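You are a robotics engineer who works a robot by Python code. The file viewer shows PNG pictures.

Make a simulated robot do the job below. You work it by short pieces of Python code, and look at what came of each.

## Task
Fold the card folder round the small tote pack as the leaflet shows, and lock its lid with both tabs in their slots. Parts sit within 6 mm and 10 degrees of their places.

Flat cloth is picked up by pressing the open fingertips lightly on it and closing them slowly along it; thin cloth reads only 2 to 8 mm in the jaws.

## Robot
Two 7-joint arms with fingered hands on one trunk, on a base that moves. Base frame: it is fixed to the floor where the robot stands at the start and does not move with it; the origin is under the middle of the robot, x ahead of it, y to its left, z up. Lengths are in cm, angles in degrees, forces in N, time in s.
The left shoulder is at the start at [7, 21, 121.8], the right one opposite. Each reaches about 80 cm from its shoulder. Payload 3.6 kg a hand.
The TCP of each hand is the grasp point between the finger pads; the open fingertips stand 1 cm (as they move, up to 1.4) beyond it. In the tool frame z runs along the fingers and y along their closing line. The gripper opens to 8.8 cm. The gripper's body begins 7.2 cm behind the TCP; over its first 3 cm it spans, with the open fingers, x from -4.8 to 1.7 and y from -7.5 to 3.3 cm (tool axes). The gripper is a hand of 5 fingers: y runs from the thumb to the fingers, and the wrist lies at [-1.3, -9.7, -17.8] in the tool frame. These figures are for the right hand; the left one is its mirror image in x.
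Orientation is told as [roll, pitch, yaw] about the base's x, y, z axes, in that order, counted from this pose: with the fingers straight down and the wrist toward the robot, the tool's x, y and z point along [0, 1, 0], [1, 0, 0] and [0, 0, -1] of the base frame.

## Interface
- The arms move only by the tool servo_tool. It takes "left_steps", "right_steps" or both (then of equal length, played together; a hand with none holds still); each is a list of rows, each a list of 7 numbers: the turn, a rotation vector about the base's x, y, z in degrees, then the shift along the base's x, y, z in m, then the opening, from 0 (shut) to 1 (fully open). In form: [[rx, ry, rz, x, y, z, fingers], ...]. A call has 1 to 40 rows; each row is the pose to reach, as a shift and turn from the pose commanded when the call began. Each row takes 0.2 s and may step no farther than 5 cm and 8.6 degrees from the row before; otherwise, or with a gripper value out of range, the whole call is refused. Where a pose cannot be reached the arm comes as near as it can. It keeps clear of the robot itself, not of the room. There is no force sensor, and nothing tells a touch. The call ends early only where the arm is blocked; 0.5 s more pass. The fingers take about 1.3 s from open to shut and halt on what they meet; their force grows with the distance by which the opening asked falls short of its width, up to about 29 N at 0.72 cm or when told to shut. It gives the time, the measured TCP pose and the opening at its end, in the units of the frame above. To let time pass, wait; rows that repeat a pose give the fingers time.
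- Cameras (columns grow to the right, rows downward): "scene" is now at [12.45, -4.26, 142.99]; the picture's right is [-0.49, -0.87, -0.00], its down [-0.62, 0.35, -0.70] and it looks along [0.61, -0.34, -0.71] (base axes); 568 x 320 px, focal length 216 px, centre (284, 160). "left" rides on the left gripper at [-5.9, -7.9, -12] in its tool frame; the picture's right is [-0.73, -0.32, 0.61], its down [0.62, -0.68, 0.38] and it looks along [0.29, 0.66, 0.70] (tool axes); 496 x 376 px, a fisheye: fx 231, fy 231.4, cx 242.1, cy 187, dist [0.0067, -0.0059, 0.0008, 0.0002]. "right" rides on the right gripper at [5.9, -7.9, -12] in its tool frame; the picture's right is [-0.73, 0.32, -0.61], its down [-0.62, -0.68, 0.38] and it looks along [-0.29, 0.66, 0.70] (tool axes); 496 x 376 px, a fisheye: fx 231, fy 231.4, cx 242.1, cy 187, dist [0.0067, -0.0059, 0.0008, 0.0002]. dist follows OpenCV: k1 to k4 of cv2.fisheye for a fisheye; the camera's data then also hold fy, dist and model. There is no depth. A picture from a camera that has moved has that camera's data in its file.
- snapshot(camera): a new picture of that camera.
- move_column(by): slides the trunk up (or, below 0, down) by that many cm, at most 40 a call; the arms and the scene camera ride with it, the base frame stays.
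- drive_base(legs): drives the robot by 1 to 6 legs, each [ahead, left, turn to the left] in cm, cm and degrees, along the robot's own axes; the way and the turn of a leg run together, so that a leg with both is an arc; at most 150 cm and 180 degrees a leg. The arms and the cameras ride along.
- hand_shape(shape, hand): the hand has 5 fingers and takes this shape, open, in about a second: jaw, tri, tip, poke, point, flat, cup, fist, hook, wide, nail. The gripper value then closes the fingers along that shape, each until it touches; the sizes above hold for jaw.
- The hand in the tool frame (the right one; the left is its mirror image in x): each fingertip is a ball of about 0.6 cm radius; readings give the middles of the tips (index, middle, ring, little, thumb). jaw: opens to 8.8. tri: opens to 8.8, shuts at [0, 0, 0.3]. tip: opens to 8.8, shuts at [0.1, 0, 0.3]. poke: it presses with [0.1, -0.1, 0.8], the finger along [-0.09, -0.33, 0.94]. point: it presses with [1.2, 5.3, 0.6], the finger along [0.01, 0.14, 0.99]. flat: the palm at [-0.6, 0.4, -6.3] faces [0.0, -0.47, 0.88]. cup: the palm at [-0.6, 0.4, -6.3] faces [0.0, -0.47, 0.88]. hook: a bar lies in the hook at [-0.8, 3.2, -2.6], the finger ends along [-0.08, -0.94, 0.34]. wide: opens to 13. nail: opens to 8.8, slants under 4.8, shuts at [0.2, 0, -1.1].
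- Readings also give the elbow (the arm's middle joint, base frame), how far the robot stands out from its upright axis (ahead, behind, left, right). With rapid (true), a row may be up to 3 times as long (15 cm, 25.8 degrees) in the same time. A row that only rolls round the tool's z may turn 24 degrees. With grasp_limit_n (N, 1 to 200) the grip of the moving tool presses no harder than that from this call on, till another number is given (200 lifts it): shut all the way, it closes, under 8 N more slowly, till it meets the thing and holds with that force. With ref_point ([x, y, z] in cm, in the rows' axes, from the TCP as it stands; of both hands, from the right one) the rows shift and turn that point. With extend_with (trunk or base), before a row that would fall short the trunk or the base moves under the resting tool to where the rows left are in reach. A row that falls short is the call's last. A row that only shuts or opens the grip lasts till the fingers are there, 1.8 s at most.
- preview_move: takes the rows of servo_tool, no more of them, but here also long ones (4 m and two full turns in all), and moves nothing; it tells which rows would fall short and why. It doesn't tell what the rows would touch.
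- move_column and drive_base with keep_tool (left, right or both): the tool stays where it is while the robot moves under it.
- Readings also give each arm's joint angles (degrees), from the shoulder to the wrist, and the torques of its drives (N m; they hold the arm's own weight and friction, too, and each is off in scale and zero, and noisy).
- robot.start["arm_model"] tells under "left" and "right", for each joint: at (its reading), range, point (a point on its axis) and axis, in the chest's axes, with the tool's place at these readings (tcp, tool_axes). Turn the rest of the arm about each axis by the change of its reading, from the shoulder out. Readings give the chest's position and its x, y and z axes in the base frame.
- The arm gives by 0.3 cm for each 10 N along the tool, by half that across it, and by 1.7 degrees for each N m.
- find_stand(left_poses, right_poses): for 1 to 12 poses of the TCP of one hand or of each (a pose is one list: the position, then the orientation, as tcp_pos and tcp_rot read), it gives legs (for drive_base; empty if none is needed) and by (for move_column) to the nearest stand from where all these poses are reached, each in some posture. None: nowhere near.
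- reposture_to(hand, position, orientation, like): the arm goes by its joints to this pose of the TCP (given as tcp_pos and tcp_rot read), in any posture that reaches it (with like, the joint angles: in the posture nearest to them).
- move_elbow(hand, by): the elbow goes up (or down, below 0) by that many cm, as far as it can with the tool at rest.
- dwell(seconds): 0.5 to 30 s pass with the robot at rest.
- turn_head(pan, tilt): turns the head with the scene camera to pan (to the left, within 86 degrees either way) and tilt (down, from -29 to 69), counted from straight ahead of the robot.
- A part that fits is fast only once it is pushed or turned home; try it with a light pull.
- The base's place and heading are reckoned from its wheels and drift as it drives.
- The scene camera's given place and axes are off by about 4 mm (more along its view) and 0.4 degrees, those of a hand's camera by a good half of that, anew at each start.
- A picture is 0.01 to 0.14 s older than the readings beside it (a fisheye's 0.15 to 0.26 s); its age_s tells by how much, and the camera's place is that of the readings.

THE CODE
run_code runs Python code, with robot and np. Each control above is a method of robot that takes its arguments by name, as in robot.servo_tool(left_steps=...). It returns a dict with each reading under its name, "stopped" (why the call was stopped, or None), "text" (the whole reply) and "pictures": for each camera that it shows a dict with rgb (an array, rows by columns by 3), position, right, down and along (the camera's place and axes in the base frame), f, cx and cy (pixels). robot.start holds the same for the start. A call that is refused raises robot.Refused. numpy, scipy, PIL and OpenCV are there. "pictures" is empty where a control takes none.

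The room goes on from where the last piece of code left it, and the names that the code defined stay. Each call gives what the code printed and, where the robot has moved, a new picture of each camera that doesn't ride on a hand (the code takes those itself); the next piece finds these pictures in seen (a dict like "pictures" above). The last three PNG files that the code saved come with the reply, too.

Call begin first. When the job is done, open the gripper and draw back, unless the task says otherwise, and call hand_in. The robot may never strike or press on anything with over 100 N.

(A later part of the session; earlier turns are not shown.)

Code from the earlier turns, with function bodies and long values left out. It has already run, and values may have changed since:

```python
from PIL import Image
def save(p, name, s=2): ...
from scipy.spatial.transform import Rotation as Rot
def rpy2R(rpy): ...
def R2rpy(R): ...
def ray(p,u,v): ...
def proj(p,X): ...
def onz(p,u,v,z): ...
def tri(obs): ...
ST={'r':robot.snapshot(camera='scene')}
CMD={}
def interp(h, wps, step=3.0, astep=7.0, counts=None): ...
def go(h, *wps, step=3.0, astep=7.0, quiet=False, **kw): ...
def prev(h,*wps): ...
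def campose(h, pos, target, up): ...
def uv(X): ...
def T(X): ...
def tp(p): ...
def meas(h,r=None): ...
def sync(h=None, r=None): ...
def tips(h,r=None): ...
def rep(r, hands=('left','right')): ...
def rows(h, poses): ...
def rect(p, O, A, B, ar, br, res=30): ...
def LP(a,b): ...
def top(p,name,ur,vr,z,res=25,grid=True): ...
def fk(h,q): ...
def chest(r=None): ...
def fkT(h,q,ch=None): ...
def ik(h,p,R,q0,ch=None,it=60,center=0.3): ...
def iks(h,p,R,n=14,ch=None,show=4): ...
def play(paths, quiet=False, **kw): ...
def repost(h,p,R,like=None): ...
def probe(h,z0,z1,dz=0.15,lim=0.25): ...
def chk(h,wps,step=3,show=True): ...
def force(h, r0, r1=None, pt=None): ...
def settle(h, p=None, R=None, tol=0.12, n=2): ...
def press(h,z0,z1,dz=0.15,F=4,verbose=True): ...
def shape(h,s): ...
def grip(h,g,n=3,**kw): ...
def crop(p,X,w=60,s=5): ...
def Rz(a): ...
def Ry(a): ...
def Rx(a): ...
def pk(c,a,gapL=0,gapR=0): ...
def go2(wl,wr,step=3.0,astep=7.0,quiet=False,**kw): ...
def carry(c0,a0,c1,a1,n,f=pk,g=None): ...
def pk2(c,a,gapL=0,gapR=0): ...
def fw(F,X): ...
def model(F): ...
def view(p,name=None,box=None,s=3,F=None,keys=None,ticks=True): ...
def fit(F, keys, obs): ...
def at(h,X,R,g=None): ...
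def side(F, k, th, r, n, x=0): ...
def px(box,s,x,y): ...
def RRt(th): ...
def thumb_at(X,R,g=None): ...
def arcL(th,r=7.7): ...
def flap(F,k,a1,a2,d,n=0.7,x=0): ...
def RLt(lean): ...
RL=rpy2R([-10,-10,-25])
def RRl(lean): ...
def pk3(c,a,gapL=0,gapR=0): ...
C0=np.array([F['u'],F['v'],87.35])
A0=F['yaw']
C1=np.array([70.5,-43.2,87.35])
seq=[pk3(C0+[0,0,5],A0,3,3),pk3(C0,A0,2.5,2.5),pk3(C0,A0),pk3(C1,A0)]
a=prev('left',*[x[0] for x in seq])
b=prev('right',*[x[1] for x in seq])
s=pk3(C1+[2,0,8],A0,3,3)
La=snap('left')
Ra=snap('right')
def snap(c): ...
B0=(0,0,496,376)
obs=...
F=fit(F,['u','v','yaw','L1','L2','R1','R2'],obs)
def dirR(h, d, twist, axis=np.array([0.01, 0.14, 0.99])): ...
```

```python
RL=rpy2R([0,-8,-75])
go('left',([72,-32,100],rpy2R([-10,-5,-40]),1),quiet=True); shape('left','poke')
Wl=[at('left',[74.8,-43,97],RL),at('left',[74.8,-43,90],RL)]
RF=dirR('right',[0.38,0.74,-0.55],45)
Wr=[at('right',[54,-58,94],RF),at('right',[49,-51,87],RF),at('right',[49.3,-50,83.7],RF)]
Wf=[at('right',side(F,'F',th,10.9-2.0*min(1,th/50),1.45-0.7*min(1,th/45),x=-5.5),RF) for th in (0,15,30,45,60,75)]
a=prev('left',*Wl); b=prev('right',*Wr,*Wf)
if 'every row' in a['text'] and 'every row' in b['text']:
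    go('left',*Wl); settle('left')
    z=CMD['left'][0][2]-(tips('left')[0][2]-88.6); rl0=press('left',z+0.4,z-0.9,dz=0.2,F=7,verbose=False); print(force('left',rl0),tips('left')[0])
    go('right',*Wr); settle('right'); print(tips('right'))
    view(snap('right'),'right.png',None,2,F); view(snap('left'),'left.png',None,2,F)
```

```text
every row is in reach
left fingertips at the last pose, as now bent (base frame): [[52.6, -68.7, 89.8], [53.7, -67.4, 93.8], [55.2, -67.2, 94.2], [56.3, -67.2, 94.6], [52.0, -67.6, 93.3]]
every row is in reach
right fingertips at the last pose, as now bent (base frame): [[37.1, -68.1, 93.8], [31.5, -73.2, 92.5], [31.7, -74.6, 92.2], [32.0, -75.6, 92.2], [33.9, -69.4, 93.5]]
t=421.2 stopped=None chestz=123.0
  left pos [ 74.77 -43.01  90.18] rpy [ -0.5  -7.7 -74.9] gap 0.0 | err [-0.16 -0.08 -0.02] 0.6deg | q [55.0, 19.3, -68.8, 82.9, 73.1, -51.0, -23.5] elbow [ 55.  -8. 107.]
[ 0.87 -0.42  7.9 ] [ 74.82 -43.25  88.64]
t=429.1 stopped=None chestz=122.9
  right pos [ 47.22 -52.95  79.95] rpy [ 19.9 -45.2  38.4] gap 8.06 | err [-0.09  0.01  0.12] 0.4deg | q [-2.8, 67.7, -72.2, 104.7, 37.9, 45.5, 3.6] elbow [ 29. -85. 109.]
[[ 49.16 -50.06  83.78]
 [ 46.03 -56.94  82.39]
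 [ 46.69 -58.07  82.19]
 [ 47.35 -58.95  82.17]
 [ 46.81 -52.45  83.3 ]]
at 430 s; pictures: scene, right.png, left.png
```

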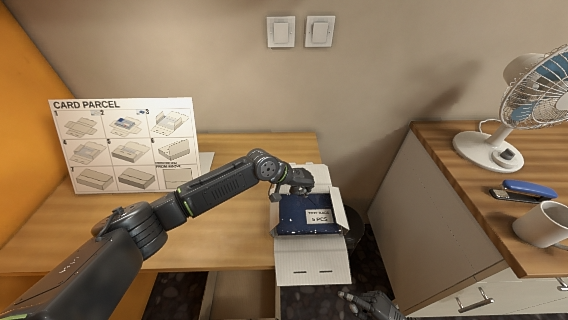

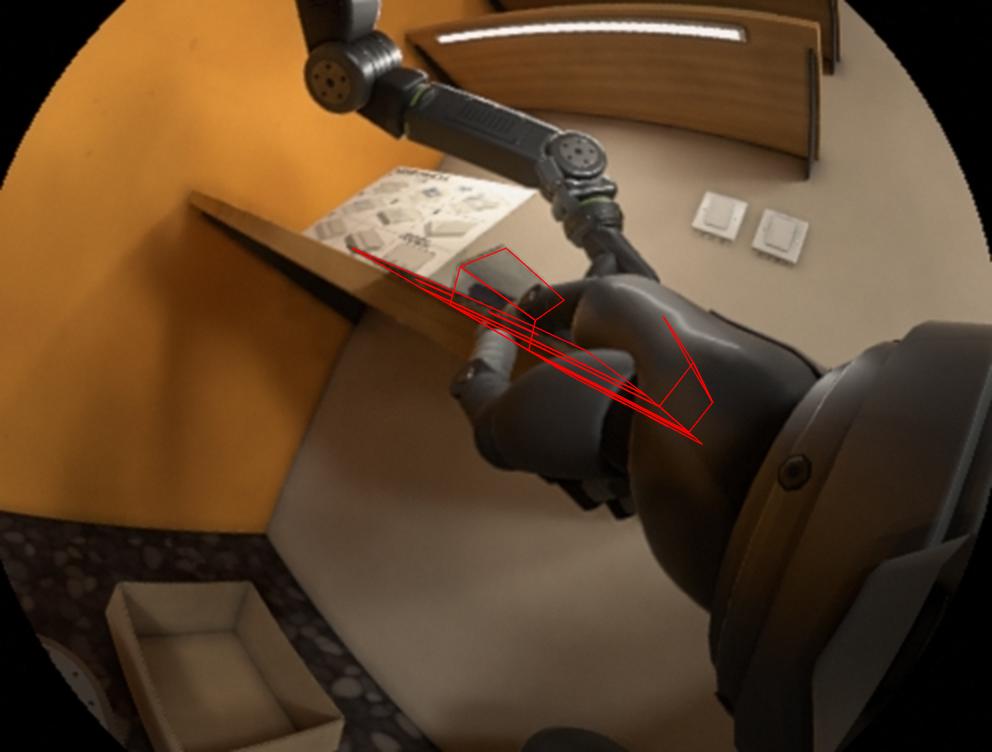

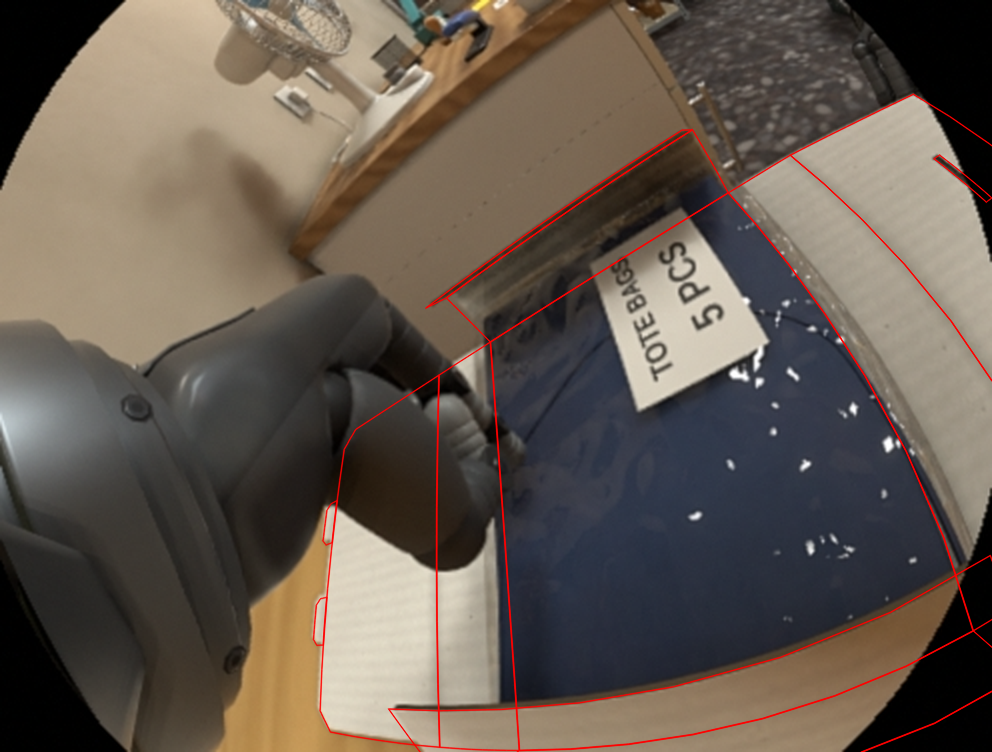

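```python
Wf=[at('right',side(F,'F',th,10.8-2.8*min(1,th/60),1.45-0.7*min(1,th/45),x=-5.5+1.5*min(1,th/60)),RF) for th in np.arange(0,76,5)]
go('right',*Wf,step=1.2)
Ra=snap('right'); La=snap('left'); F1=dict(F,F1=68,F2=15)
view(Ra,'right.png',None,2,F1,['Fw','Ff','SL','SR']); view(La,'left.png',None,2,F1,['Fw','Ff','SL','SR']);
```

```text
t=433.8 stopped=None chestz=123.0
  right pos [ 58.65 -50.22  89.02] rpy [ 19.3 -45.7  38.8] gap 8.06 | err [0.15 0.16 0.17] 0.3deg | q [13.1, 70.6, -66.5, 116.4, 42.7, 26.5, 13.3] elbow [ 33. -85. 111.]
at 434 s; pictures: scene, right.png, left.png
```

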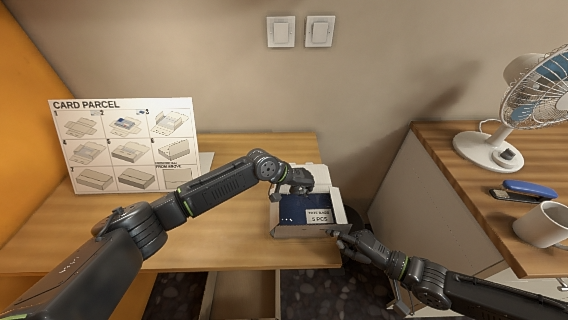

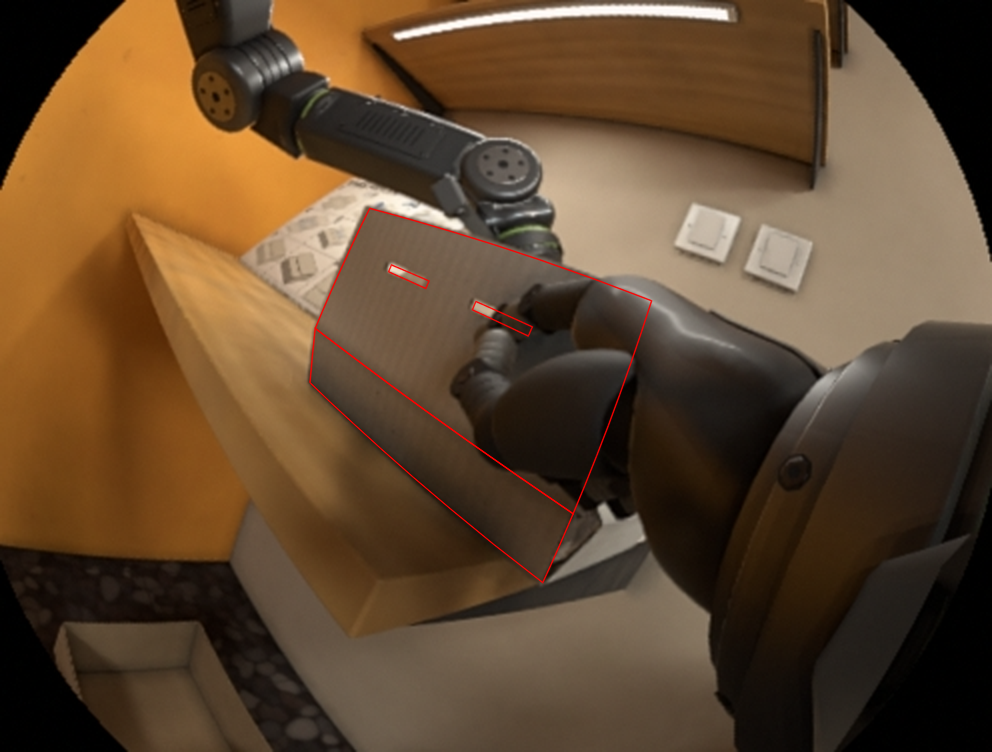

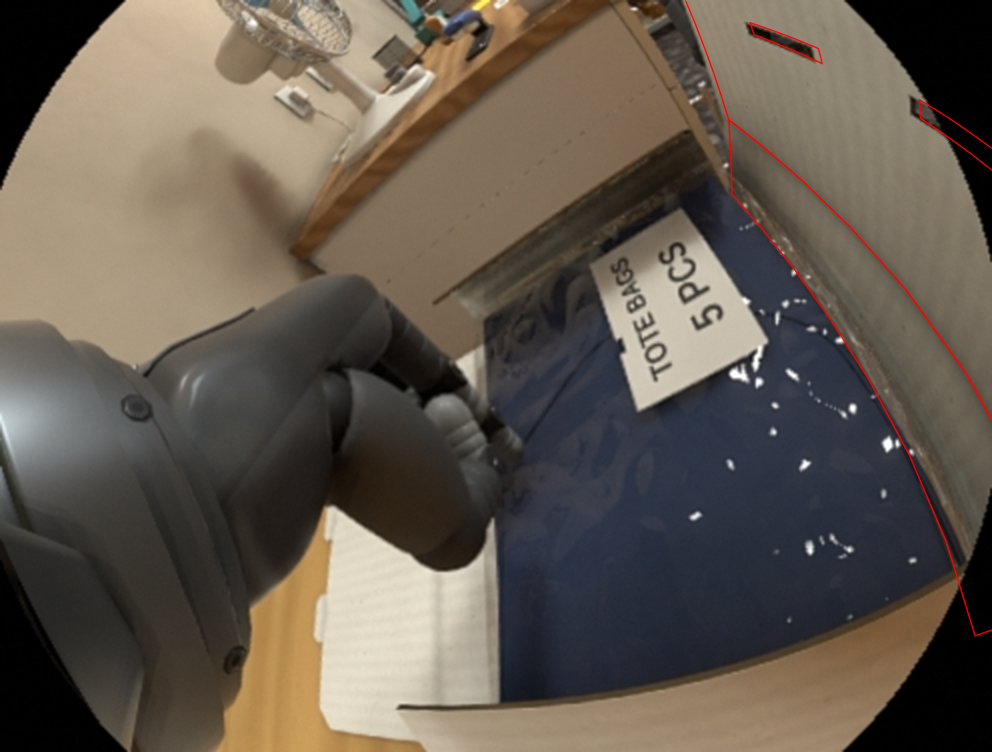

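```python
RF2=dirR('right',[0.55,0.45,-0.70],30); print(R2rpy(RF2))
Wf=[at('right',side(F,'F',74,5.5,0.7,x=-2),RF2),at('right',side(F,'F',78,3.0,0.7,x=0),RF2),at('right',side(F,'F',92,3.0,0.7,x=0),RF2)]
b=prev('right',*Wf)
if 'every row' in b['text']:
    go('right',*Wf,step=0.7); rr0=ST['r']
    for th in (96,100,103,106):
        go('right',at('right',side(F,'F',th,3.0,0.7),RF2),quiet=True); f=force('right',rr0,pt=tips('right')[0]); print(th,tips('right')[0],f)
        if f[0]<-2.5: break
    Ra=snap('right'); La=snap('left'); F1=dict(F,F1=100,F2=-3)
    view(Ra,'right.png',None,2,F1,['Fw','Ff','SL','SR']); view(La,'left.png',None,2,F1,['Fw','Ff','SL','SR']);
```

```text
[  7.45 -36.76  28.1 ]
every row is in reach
right fingertips at the last pose, as now bent (base frame): [[41.5, -63.9, 88.4], [34.5, -67.1, 88.6], [34.2, -68.5, 88.6], [34.2, -69.5, 88.8], [38.1, -64.1, 88.6]]
t=436.6 stopped=None chestz=122.8
  right pos [ 59.39 -46.38  85.27] rpy [  7.5 -37.5  28.4] gap 0.01 | err [-0.14 -0.1   0.18] 0.8deg | q [-4.1, 54.5, -52.1, 123.6, 121.8, 23.5, -82.3] elbow [ 30. -81. 103.]
96 [ 62.96 -43.28  88.8 ] [0.59 2.25 0.88]
100 [ 62.82 -43.16  88.91] [-0.35  2.9   1.12]
103 [ 62.98 -43.1   89.04] [-2.94  2.02  2.99]
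at 439 s; pictures: scene, right.png, left.png
```

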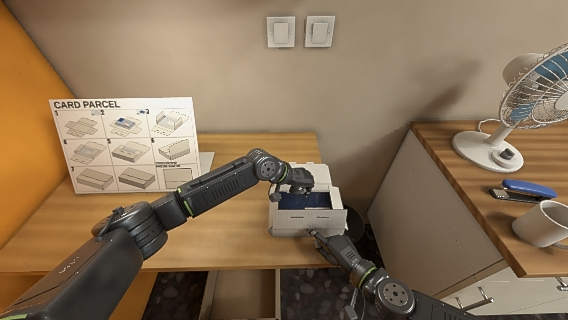

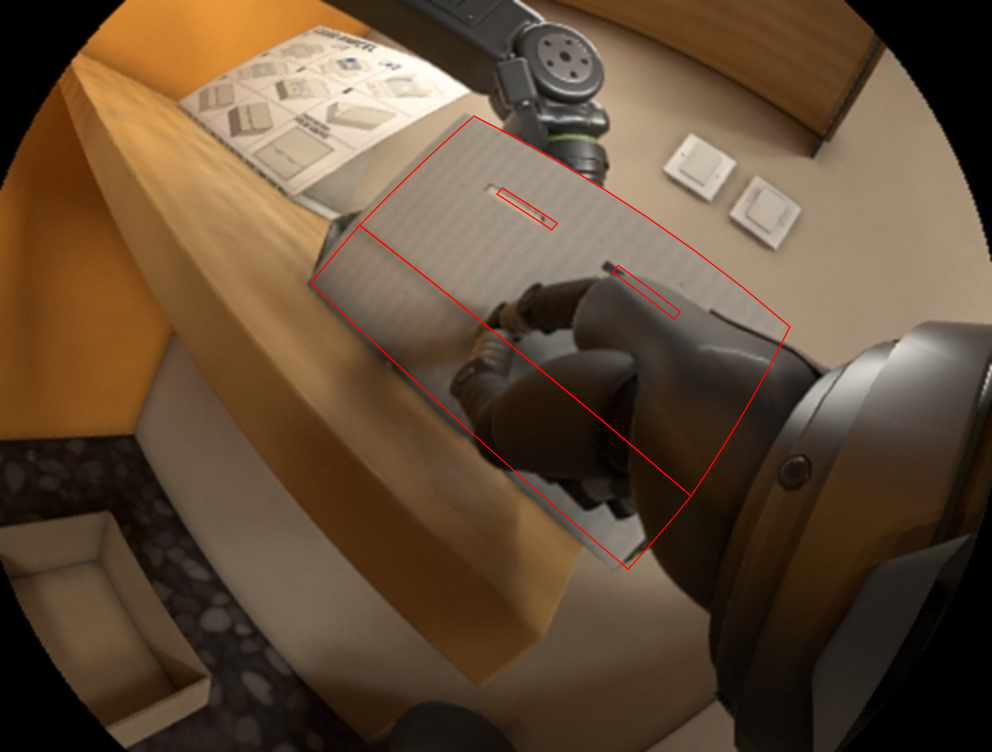

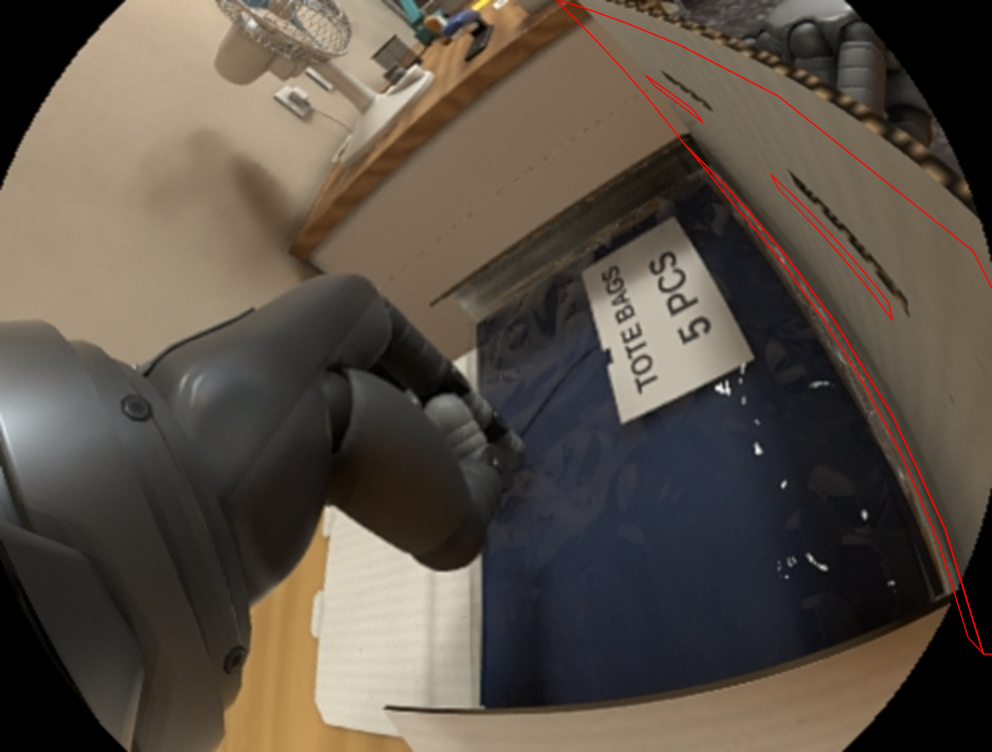

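```python
go('right',at('right',side(F,'F',85,3.0,0.7),RF2),at('right',side(F,'F',65,3.0,1.3),RF2),step=0.5,quiet=True)
Ra=snap('right'); Lb=snap('left'); F1=dict(F,F1=70,F2=0)
view(Ra,'right.png',None,2,F1,['Fw','Ff','SL','SR']); view(Lb,'left.png',None,2,F1);
```

```text
at 441 s; pictures: scene, right.png, left.png
```

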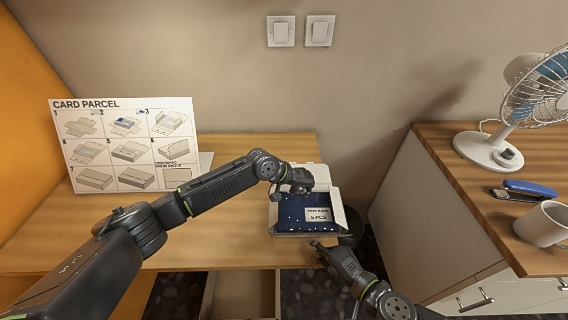

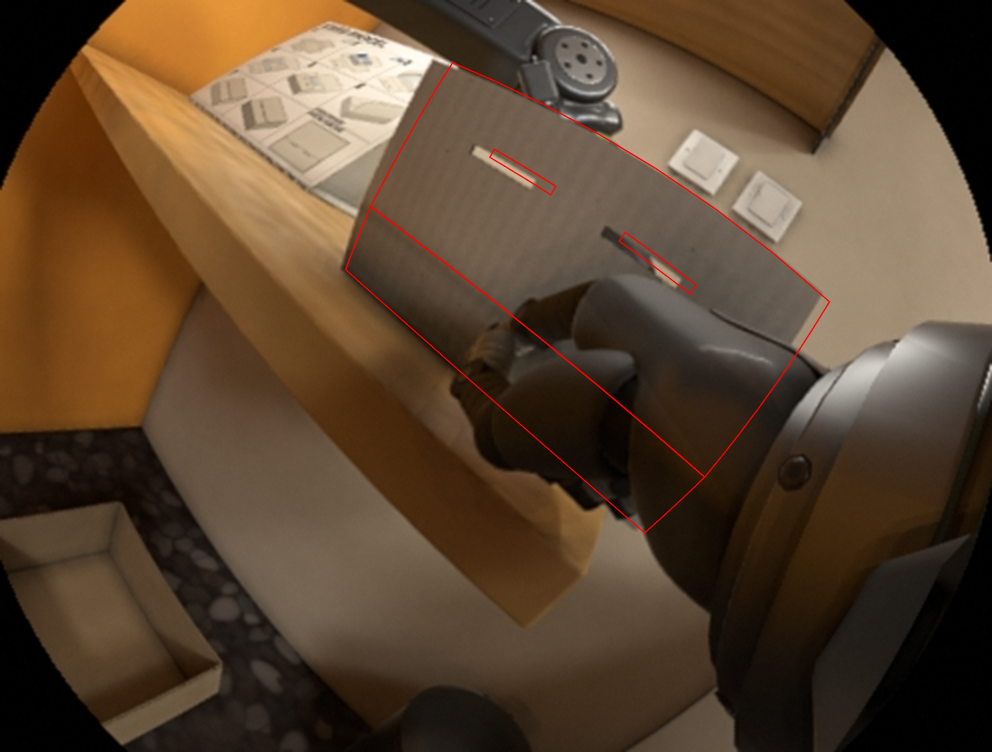

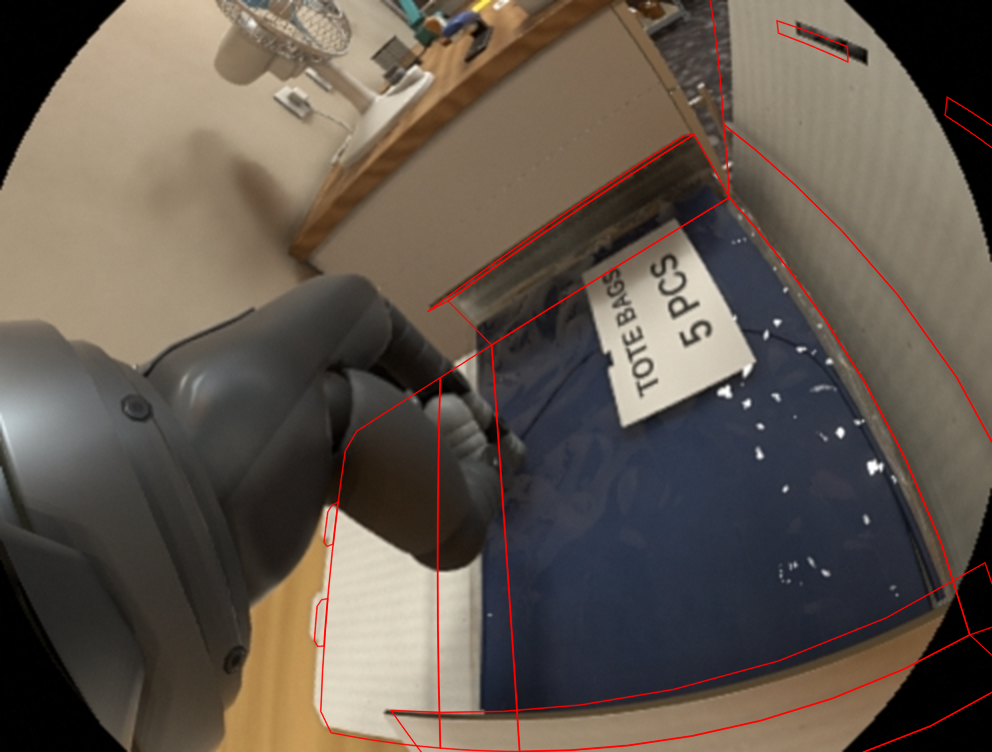

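```python
go('right',at('right',[56,-50,88.5],RF2),at('right',[56,-58,101],RF2),([76,-56,100],rpy2R([15,10,10]),1),quiet=True)
go('left',at('left',[74.8,-43,100],RL),([78,-32,99],rpy2R([-15,10,-10]),1),quiet=True)
La=snap('left'); Ra=snap('right')
Image.fromarray(np.vstack([np.hstack([top(p,None,(59,85),(-57,-29),z,res=26) for p in (La,Ra)]) for z in (88.0,85.25)])).save('a.png')
print(La['position'],Ra['position'])
```

```text
[ 72.01 -33.61 113.37] [ 70.18 -54.44 114.34]
at 449 s; pictures: scene, a.png
```

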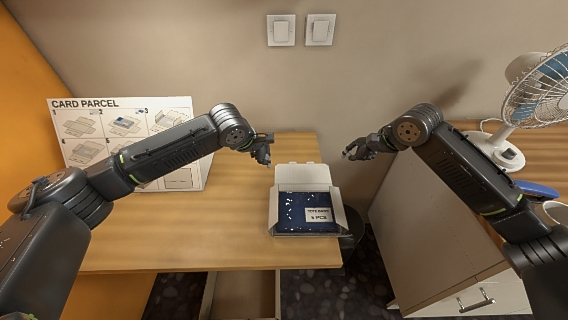

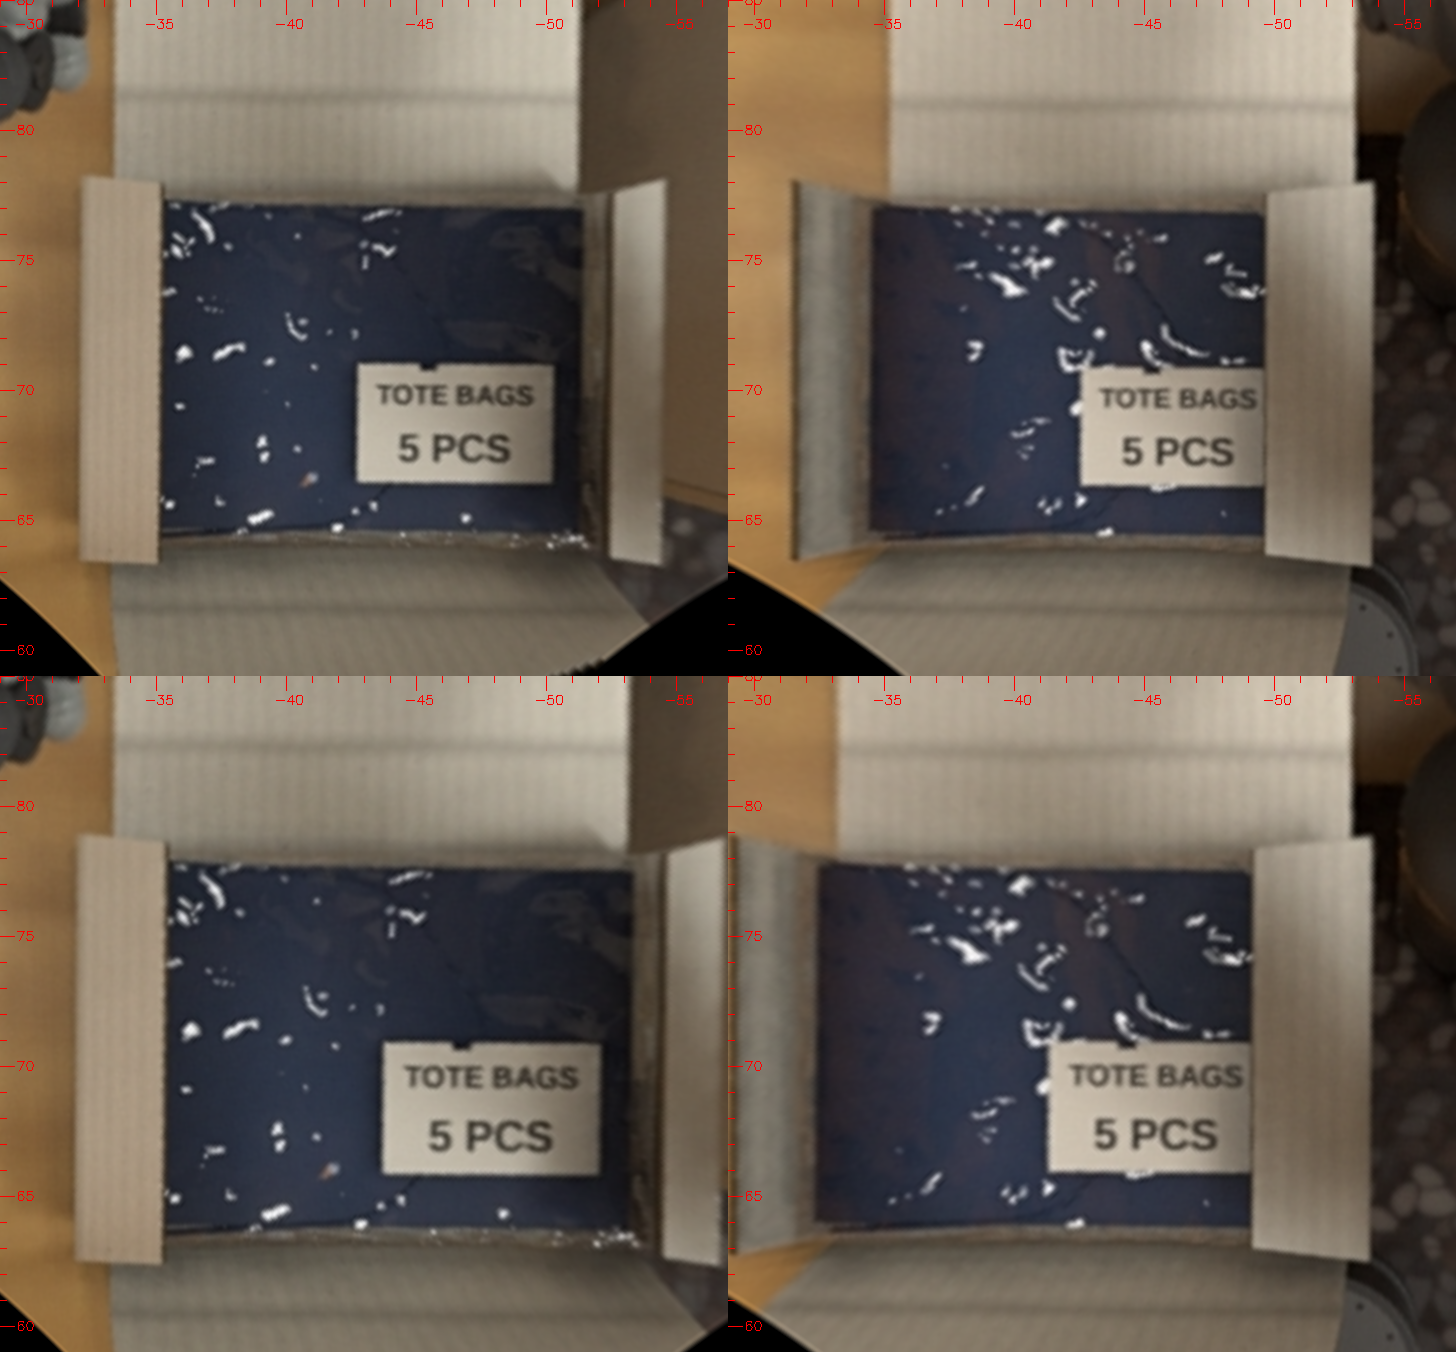

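```python
F.update(u=70.83,v=-43.15,yaw=-0.2,F1=64,F2=0)
RL=rpy2R([0,5,-55])
Wl=[at('left',[80.5,-42,96],RL),at('left',[80.5,-42,87.3],RL)]
def RFt(ph): 
    t=np.clip((ph-90)/80,0,1); return dirR('right',[0.55-0.2*t,0.45-0.1*t,-0.70-0.17*t],30)
Wr=[([66,-60,101],rpy2R([10,-15,20]),1),at('right',[54,-52,100],RF2),at('right',flap(F,'F',64,0,4.8,2.2),RF2)]
Wf=[at('right',flap(F,'F',a1,a2,4.8),RFt(a1+a2)) for a1,a2 in [(68,3),(80,10),(90,17),(92,28),(92,40)]]
a=prev('left',*Wl); b=prev('right',*Wr,*Wf,at('right',flap(F,'F',90,90,3.5),RFt(180)))
if 'every row' in a['text'] and 'every row' in b['text']:
    go('left',*Wl,quiet=True); settle('left')
    z=CMD['left'][0][2]-(tips('left')[0][2]-85.85); rl0=press('left',z+0.4,z-0.9,dz=0.2,F=7,verbose=False); print(force('left',rl0),tips('left')[0])
    go('right',*Wr,quiet=True); settle('right')
    go('right',*Wf,step=0.7)
    Ra=snap('right'); La=snap('left'); F1=dict(F,F1=90,F2=40)
    view(Ra,'right.png',None,2,F1,['Fw','Ff','SL','SR']); view(La,'left.png',None,2,F1); view(snap('scene'),'a.png',(250,170,370,260),8)
```

```text
every row is in reach
left fingertips at the last pose, as now bent (base frame): [[58.5, -69.5, 87.1], [59.4, -69.3, 91.4], [60.7, -68.8, 92.2], [61.6, -68.5, 92.7], [58.2, -69.6, 90.8]]
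right hand would fall short: row 2, 3 (row 2: joint 4 at its end (1 is at the shoulder); short by 10.4 cm and 14.0 degrees; another posture of the arm reaches the last pose; with extend_with the robot looks for a place from which the rows are in reach)
right fingertips at the last pose, as now bent (base frame): [[45.6, -65.3, 89.8], [39.1, -68.7, 92.1], [38.9, -70.0, 92.2], [38.9, -71.1, 92.5], [42.4, -65.6, 91.0]]
at 449 s; pictures: scene
```

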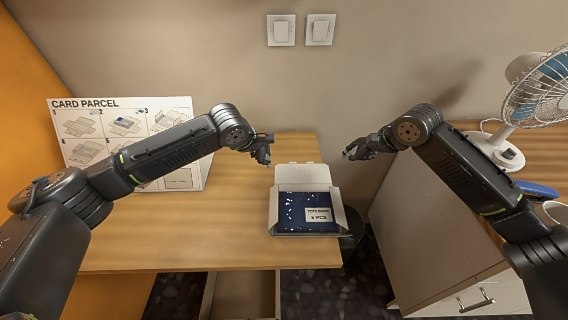

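```python
def RFt(ph): 
    t=np.clip((ph-90)/80,0,1); return dirR('right',[0.50-0.15*t,0.52-0.15*t,-0.68-0.18*t],40)
Wr=[at('right',[70,-62,98],RFt(90)),at('right',[60,-60,92],RFt(90)),at('right',[56.5,-55,91.3],RFt(90)),at('right',flap(F,'F',64,0,4.2,2.0),RFt(90))]
Wf=[at('right',flap(F,'F',a1,a2,d),RFt(a1+a2)) for a1,a2,d in [(68,3,4.3),(80,10,4.5),(90,17,4.8),(92,28,4.8),(92,40,4.8)]]
b=prev('right',*Wr,*Wf,at('right',flap(F,'F',90,90,3.5),RFt(180)))
if 'every row' in b['text']:
    go('left',*Wl,quiet=True); settle('left')
    z=CMD['left'][0][2]-(tips('left')[0][2]-85.85); rl0=press('left',z+0.4,z-0.9,dz=0.2,F=7,verbose=False); print(force('left',rl0),tips('left')[0])
    go('right',*Wr,quiet=True); settle('right')
    go('right',*Wf,step=0.7)
    Ra=snap('right'); La=snap('left'); F1=dict(F,F1=90,F2=40)
    view(Ra,'right.png',None,2,F1,['Fw','Ff','SL','SR']); view(La,'left.png',None,2,F1); view(snap('scene'),'a.png',(250,170,370,260),8)
```

```text
every row is in reach
right fingertips at the last pose, as now bent (base frame): [[45.6, -65.3, 89.8], [39.5, -69.5, 92.0], [39.5, -70.9, 92.2], [39.7, -71.9, 92.5], [42.4, -66.0, 90.9]]
[ 2.32 -2.34  8.  ] [ 80.67 -41.89  85.95]
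t=467.6 stopped=None chestz=122.7
  right pos [ 63.47 -46.73  90.82] rpy [  3.5 -30.8  39.6] gap 0.0 | err [-0.08  0.09  0.35] 1.0deg | q [31.5, 64.9, -74.1, 129.0, 161.6, 23.4, -103.8] elbow [ 38. -84. 110.]
at 468 s; pictures: scene, right.png, left.png, a.png
```

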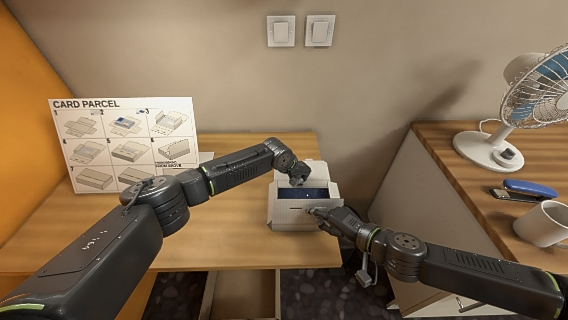

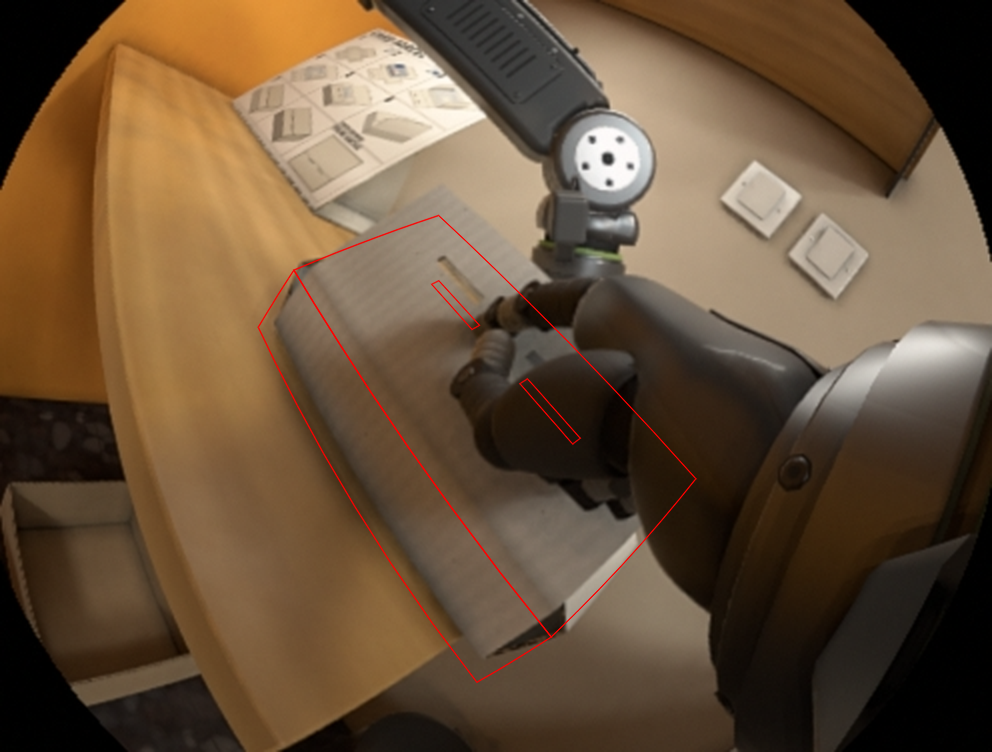

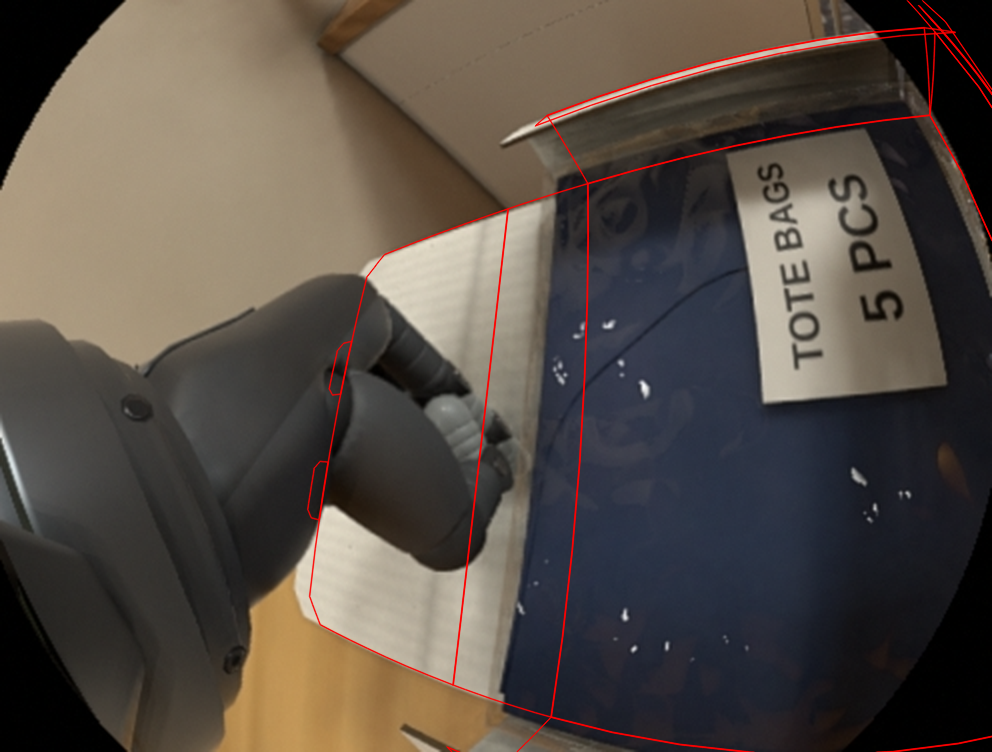

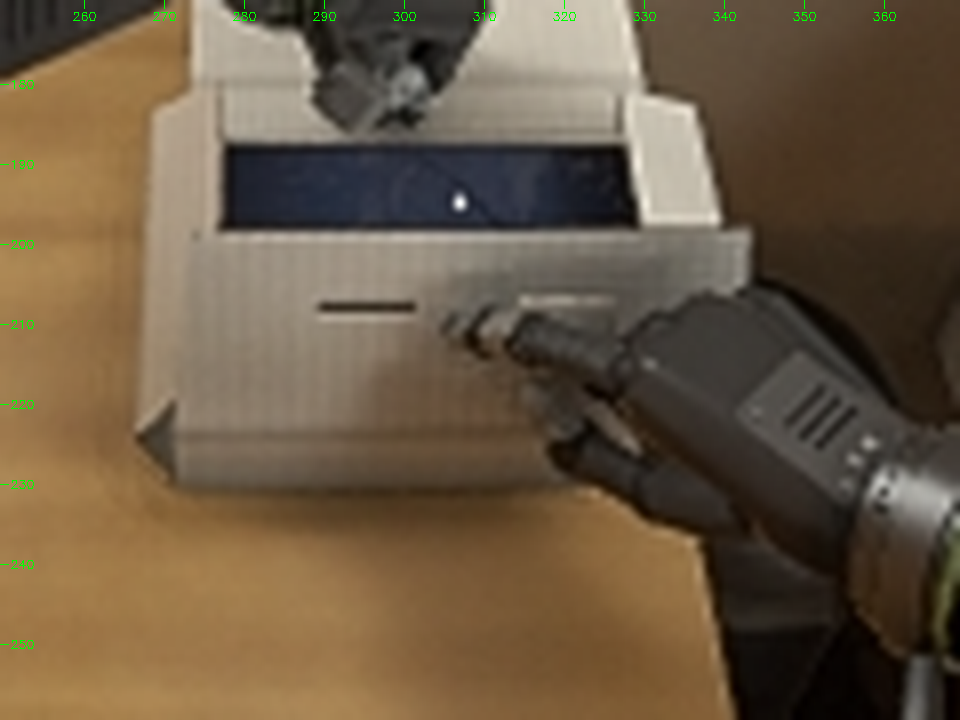

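```python
Wb=[at('right',flap(F,'F',a1,a2,d,n),RFt(a1+a2)) for a1,a2,d,n in [(90,20,4.8,0.7),(78,12,4.6,0.8),(64,5,4.2,2.0)]]
go('right',*Wb,step=0.8,quiet=True)
go('right',at('right',[57,-56,91.3],RFt(90)),at('right',[62,-61,94],RFt(90)),at('right',[72,-62,102],RFt(90)),quiet=True)
go('left',at('left',[80.5,-42,99],RL),([78,-32,99],rpy2R([-15,10,-10]),1),quiet=True)
repost('right',[74,-58,102],rpy2R([15,5,10]),like=[50,65,-70,115,50,-45,55])
shape('left','wide'); r=grip('left',1,4); print(r['left_fingertips'])
La=snap('left'); Ra=snap('right')
Image.fromarray(np.vstack([np.hstack([top(p,None,(59,85),(-57,-29),z,res=26) for p in (La,Ra)]) for z in (88.0,85.25)])).save('a.png')
```

```text
t=479.3 stopped=None chestz=123.0
  right pos [ 74.11 -58.01 102.01] rpy [14.8  5.1 10. ] gap 8.04 | err [ 0.11 -0.01  0.01] 0.2deg | q [56.9, 61.5, -55.2, 112.2, 69.3, -66.4, 41.1] elbow [ 44. -83. 115.]
[[-0.53, 7.11, -1.32], [0.98, 7.15, -1.08], [2.28, 7.08, -1.4], [3.92, 6.62, -3.35], [0.05, -7.08, -1.3]]
at 481 s; pictures: scene, a.png
```

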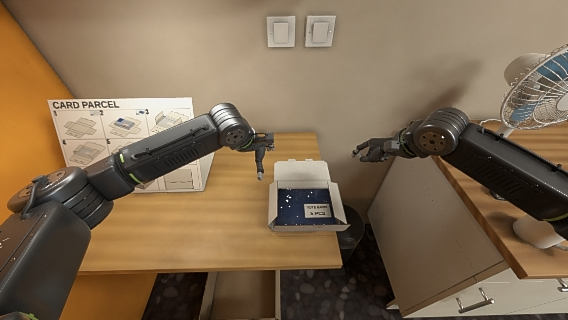

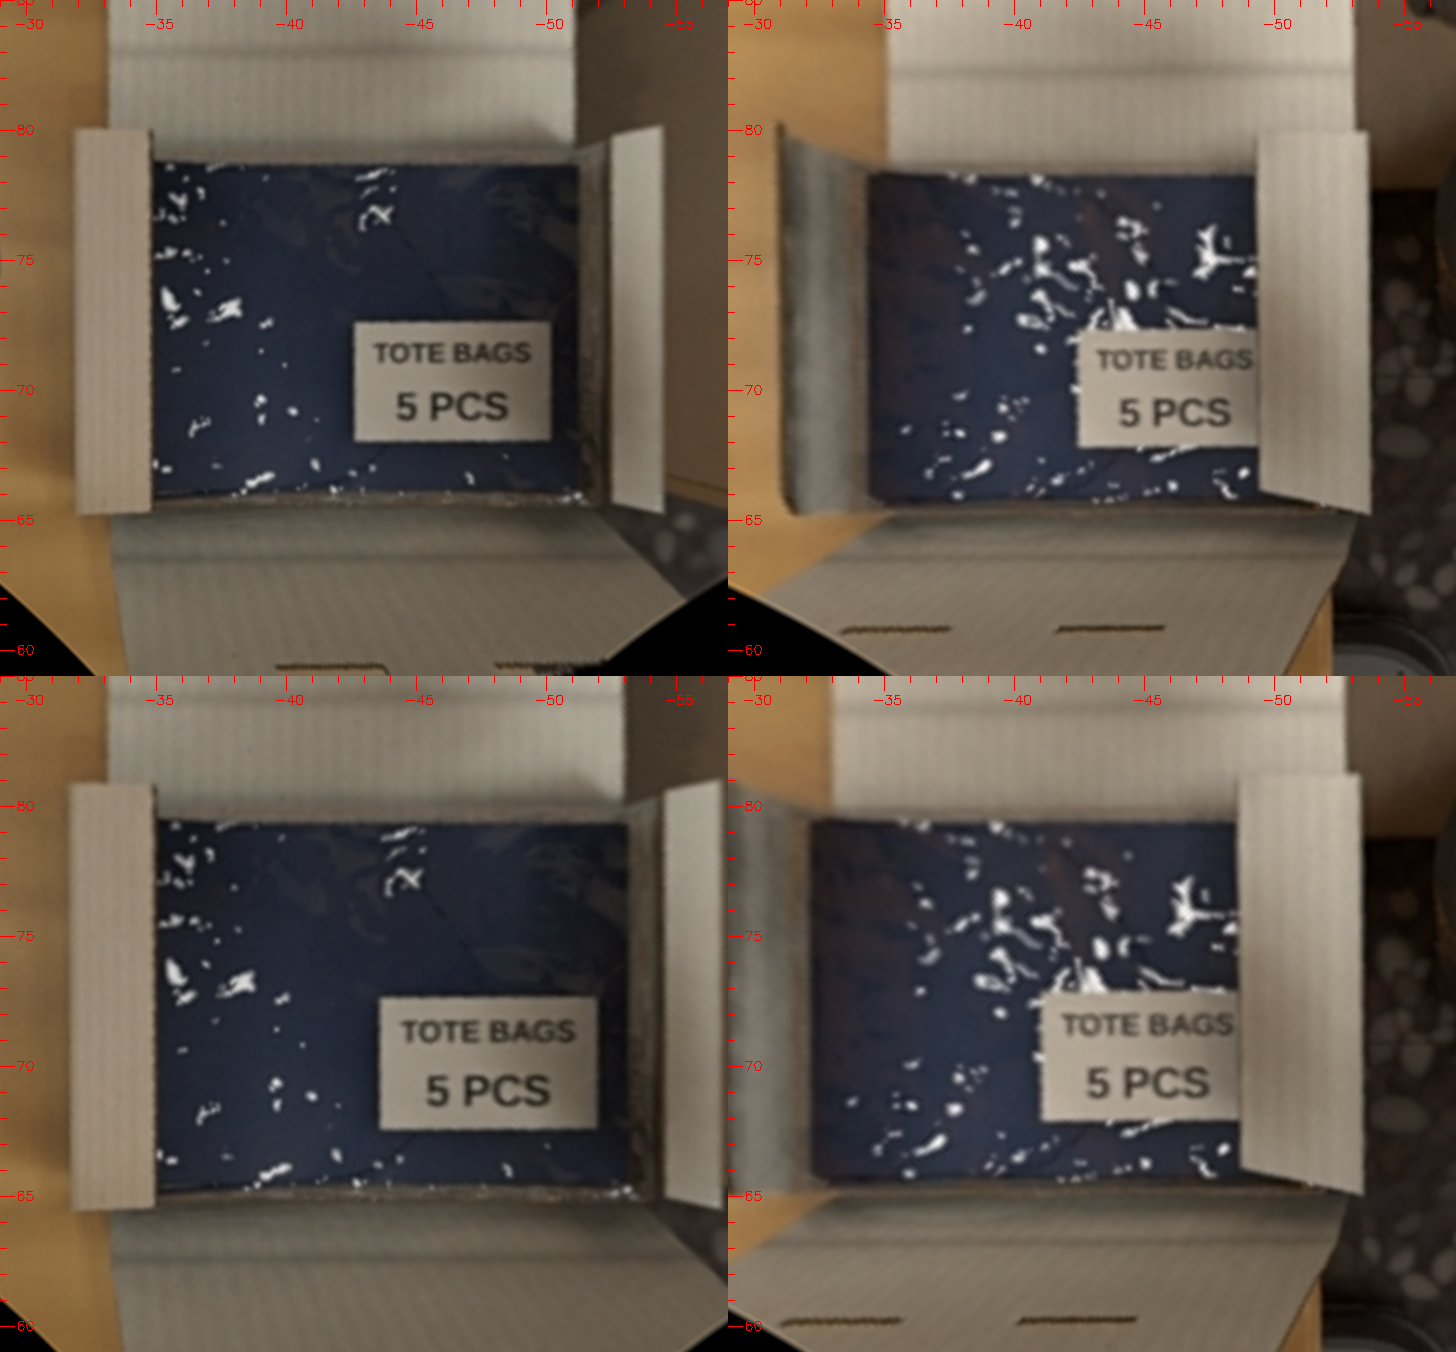

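```python
F.update(u=72.55,v=-43.0,yaw=0.3,F1=66,F2=8)
RW=rpy2R([0,0,-72])
def wide_at(X,R,g=1): return (np.array(X,float)-R@[0,0,-1.25],R,g)
Wl=[wide_at([84,-40,99],RW),wide_at([86,-42.5,95],RW),wide_at([86,-42.5,87.3],RW)]
RF3=dirR('right',[0.50,0.45,-0.74],15); print(R2rpy(RF3))
Wr=[at('right',[70,-62,98],RF3),at('right',[62,-60,91],RF3),at('right',[59.5,-55,88.5],RF3),at('right',side(F,'F',66,2.9,1.5),RF3)]
Wf=[at('right',side(F,'F',th,2.9,0.7),RF3) for th in (70,80,90)]
chk('right',Wr+Wf); a=prev('left',*Wl); b=prev('right',*Wr,*Wf)
```

```text
[ 19.15 -29.72  12.19]
   4 [ 65.98 -63.96  95.22] [ 19. -30.  12.] e 0.00 margin 14 [  9.  91. -50. 124. -69. -16. 158.] elb [ 32. -88. 121.] wr [ 51. -74. 105.]
   8 [ 57.98 -61.96  88.22] [ 19. -30.  12.] e 0.00 margin 14 [ -0.  87. -60. 125. -83. -32. 158.] elb [ 31. -88. 119.] wr [ 43. -72.  98.]
   11 [ 55.48 -56.96  85.72] [ 19. -30.  12.] e 0.00 margin 17 [ -5.  78. -60. 127. -76. -35. 141.] elb [ 30. -87. 114.] wr [ 41. -67.  95.]
   16 [ 58.65 -45.02  84.43] [ 19. -30.  12.] e 0.00 margin 18 [ -2.  52. -57. 126. -45. -34.  97.] elb [ 30. -80. 102.] wr [ 44. -55.  94.]
   17 [ 59.55 -45.01  84.88] [ 19. -30.  12.] e 0.00 margin 19 [ -1.  51. -55. 125. -42. -34.  94.] elb [ 31. -80. 102.] wr [ 45. -55.  94.]
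   18 [ 60.01 -45.01  85.13] [ 19. -30.  12.] e 0.00 margin 19 [ -2.  51. -54. 125. -40. -33.  93.] elb [ 31. -80. 102.] wr [ 45. -55.  95.]
   19 [ 60.5  -45.01  85.3 ] [ 19. -30.  12.] e 0.00 margin 19 [ -1.  51. -53. 125. -38. -33.  91.] elb [ 31. -79. 102.] wr [ 46. -55.  95.]
left hand would fall short: row 3 (row 3: the arm is stretched; short by 0.7 cm and 0.0 degrees; the last pose is in reach with the trunk moved by -5.0 cm; with extend_with the robot looks for a place from which the rows are in reach)
left fingertips at the last pose, as now bent (base frame): [[62.5, -79.0, 87.4], [64.0, -79.2, 87.2], [65.3, -79.3, 87.5], [67.0, -78.9, 89.4], [64.1, -64.9, 87.4]]
every row is in reach
right fingertips at the last pose, as now bent (base frame): [[43.4, -64.3, 88.3], [36.0, -66.4, 88.8], [35.5, -67.7, 88.6], [35.3, -68.8, 88.6], [40.0, -64.1, 88.8]]
at 481 s; pictures: scene
```

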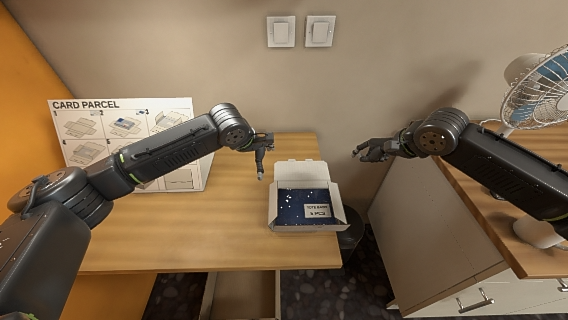

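```python
RW=rpy2R([0,0,-55])
Wl=[wide_at([84,-40,99],RW),wide_at([86,-41.3,95],RW),wide_at([86,-41.3,87.3],RW)]
a=prev('left',*Wl,wide_at([86,-41.3,85],RW))
if 'every row' in a['text']:
    go('left',*Wl,quiet=True); settle('left')
    z=CMD['left'][0][2]-(tips('left')[:,2].min()-85.85); rl0=press('left',z+0.4,z-1.0,dz=0.2,F=9,verbose=False); print(force('left',rl0),tips('left'))
    go('right',*Wr,quiet=True); settle('right'); L0_=snap('left')
    go('right',*Wf,step=0.5); rr0=ST['r']
    for th in (95,99,102):
        go('right',at('right',side(F,'F',th,2.9,0.7),RF3),quiet=True); f=force('right',rr0,pt=tips('right')[0]); print(th,tips('right')[0],f)
    La=snap('left'); view(L0_,'a.png',(200,0,496,376),3,F); view(La,'b.png',(200,0,496,376),3,dict(F,F1=100,F2=0))
```

```text
every row is in reach
left fingertips at the last pose, as now bent (base frame): [[65.1, -77.9, 85.1], [66.6, -77.6, 84.9], [67.8, -77.3, 85.2], [69.3, -76.5, 87.1], [62.5, -64.0, 85.1]]
[-1.3   1.1  14.74] [[ 89.62 -47.21  85.92]
 [ 90.77 -46.5   85.68]
 [ 91.9  -45.58  86.  ]
 [ 92.96 -44.23  87.95]
 [ 81.89 -35.32  85.71]]
t=499.6 stopped=None chestz=123.0
  right pos [ 60.37 -44.97  85.17] rpy [ 19.2 -29.8  12.2] gap 8.04 | err [-0.14  0.04 -0.13] 0.1deg | q [-19.7, 33.7, -28.5, 125.0, -9.5, -23.6, 46.7] elbow [ 23. -73.  97.]
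95 [ 64.43 -42.92  88.15] [-1.95 -0.28  0.98]
99 [ 64.55 -42.96  88.24] [-7.38 -0.85  1.39]
102 [ 64.66 -42.88  88.41] [-7.12  1.    0.96]
at 502 s; pictures: scene, a.png, b.png
```

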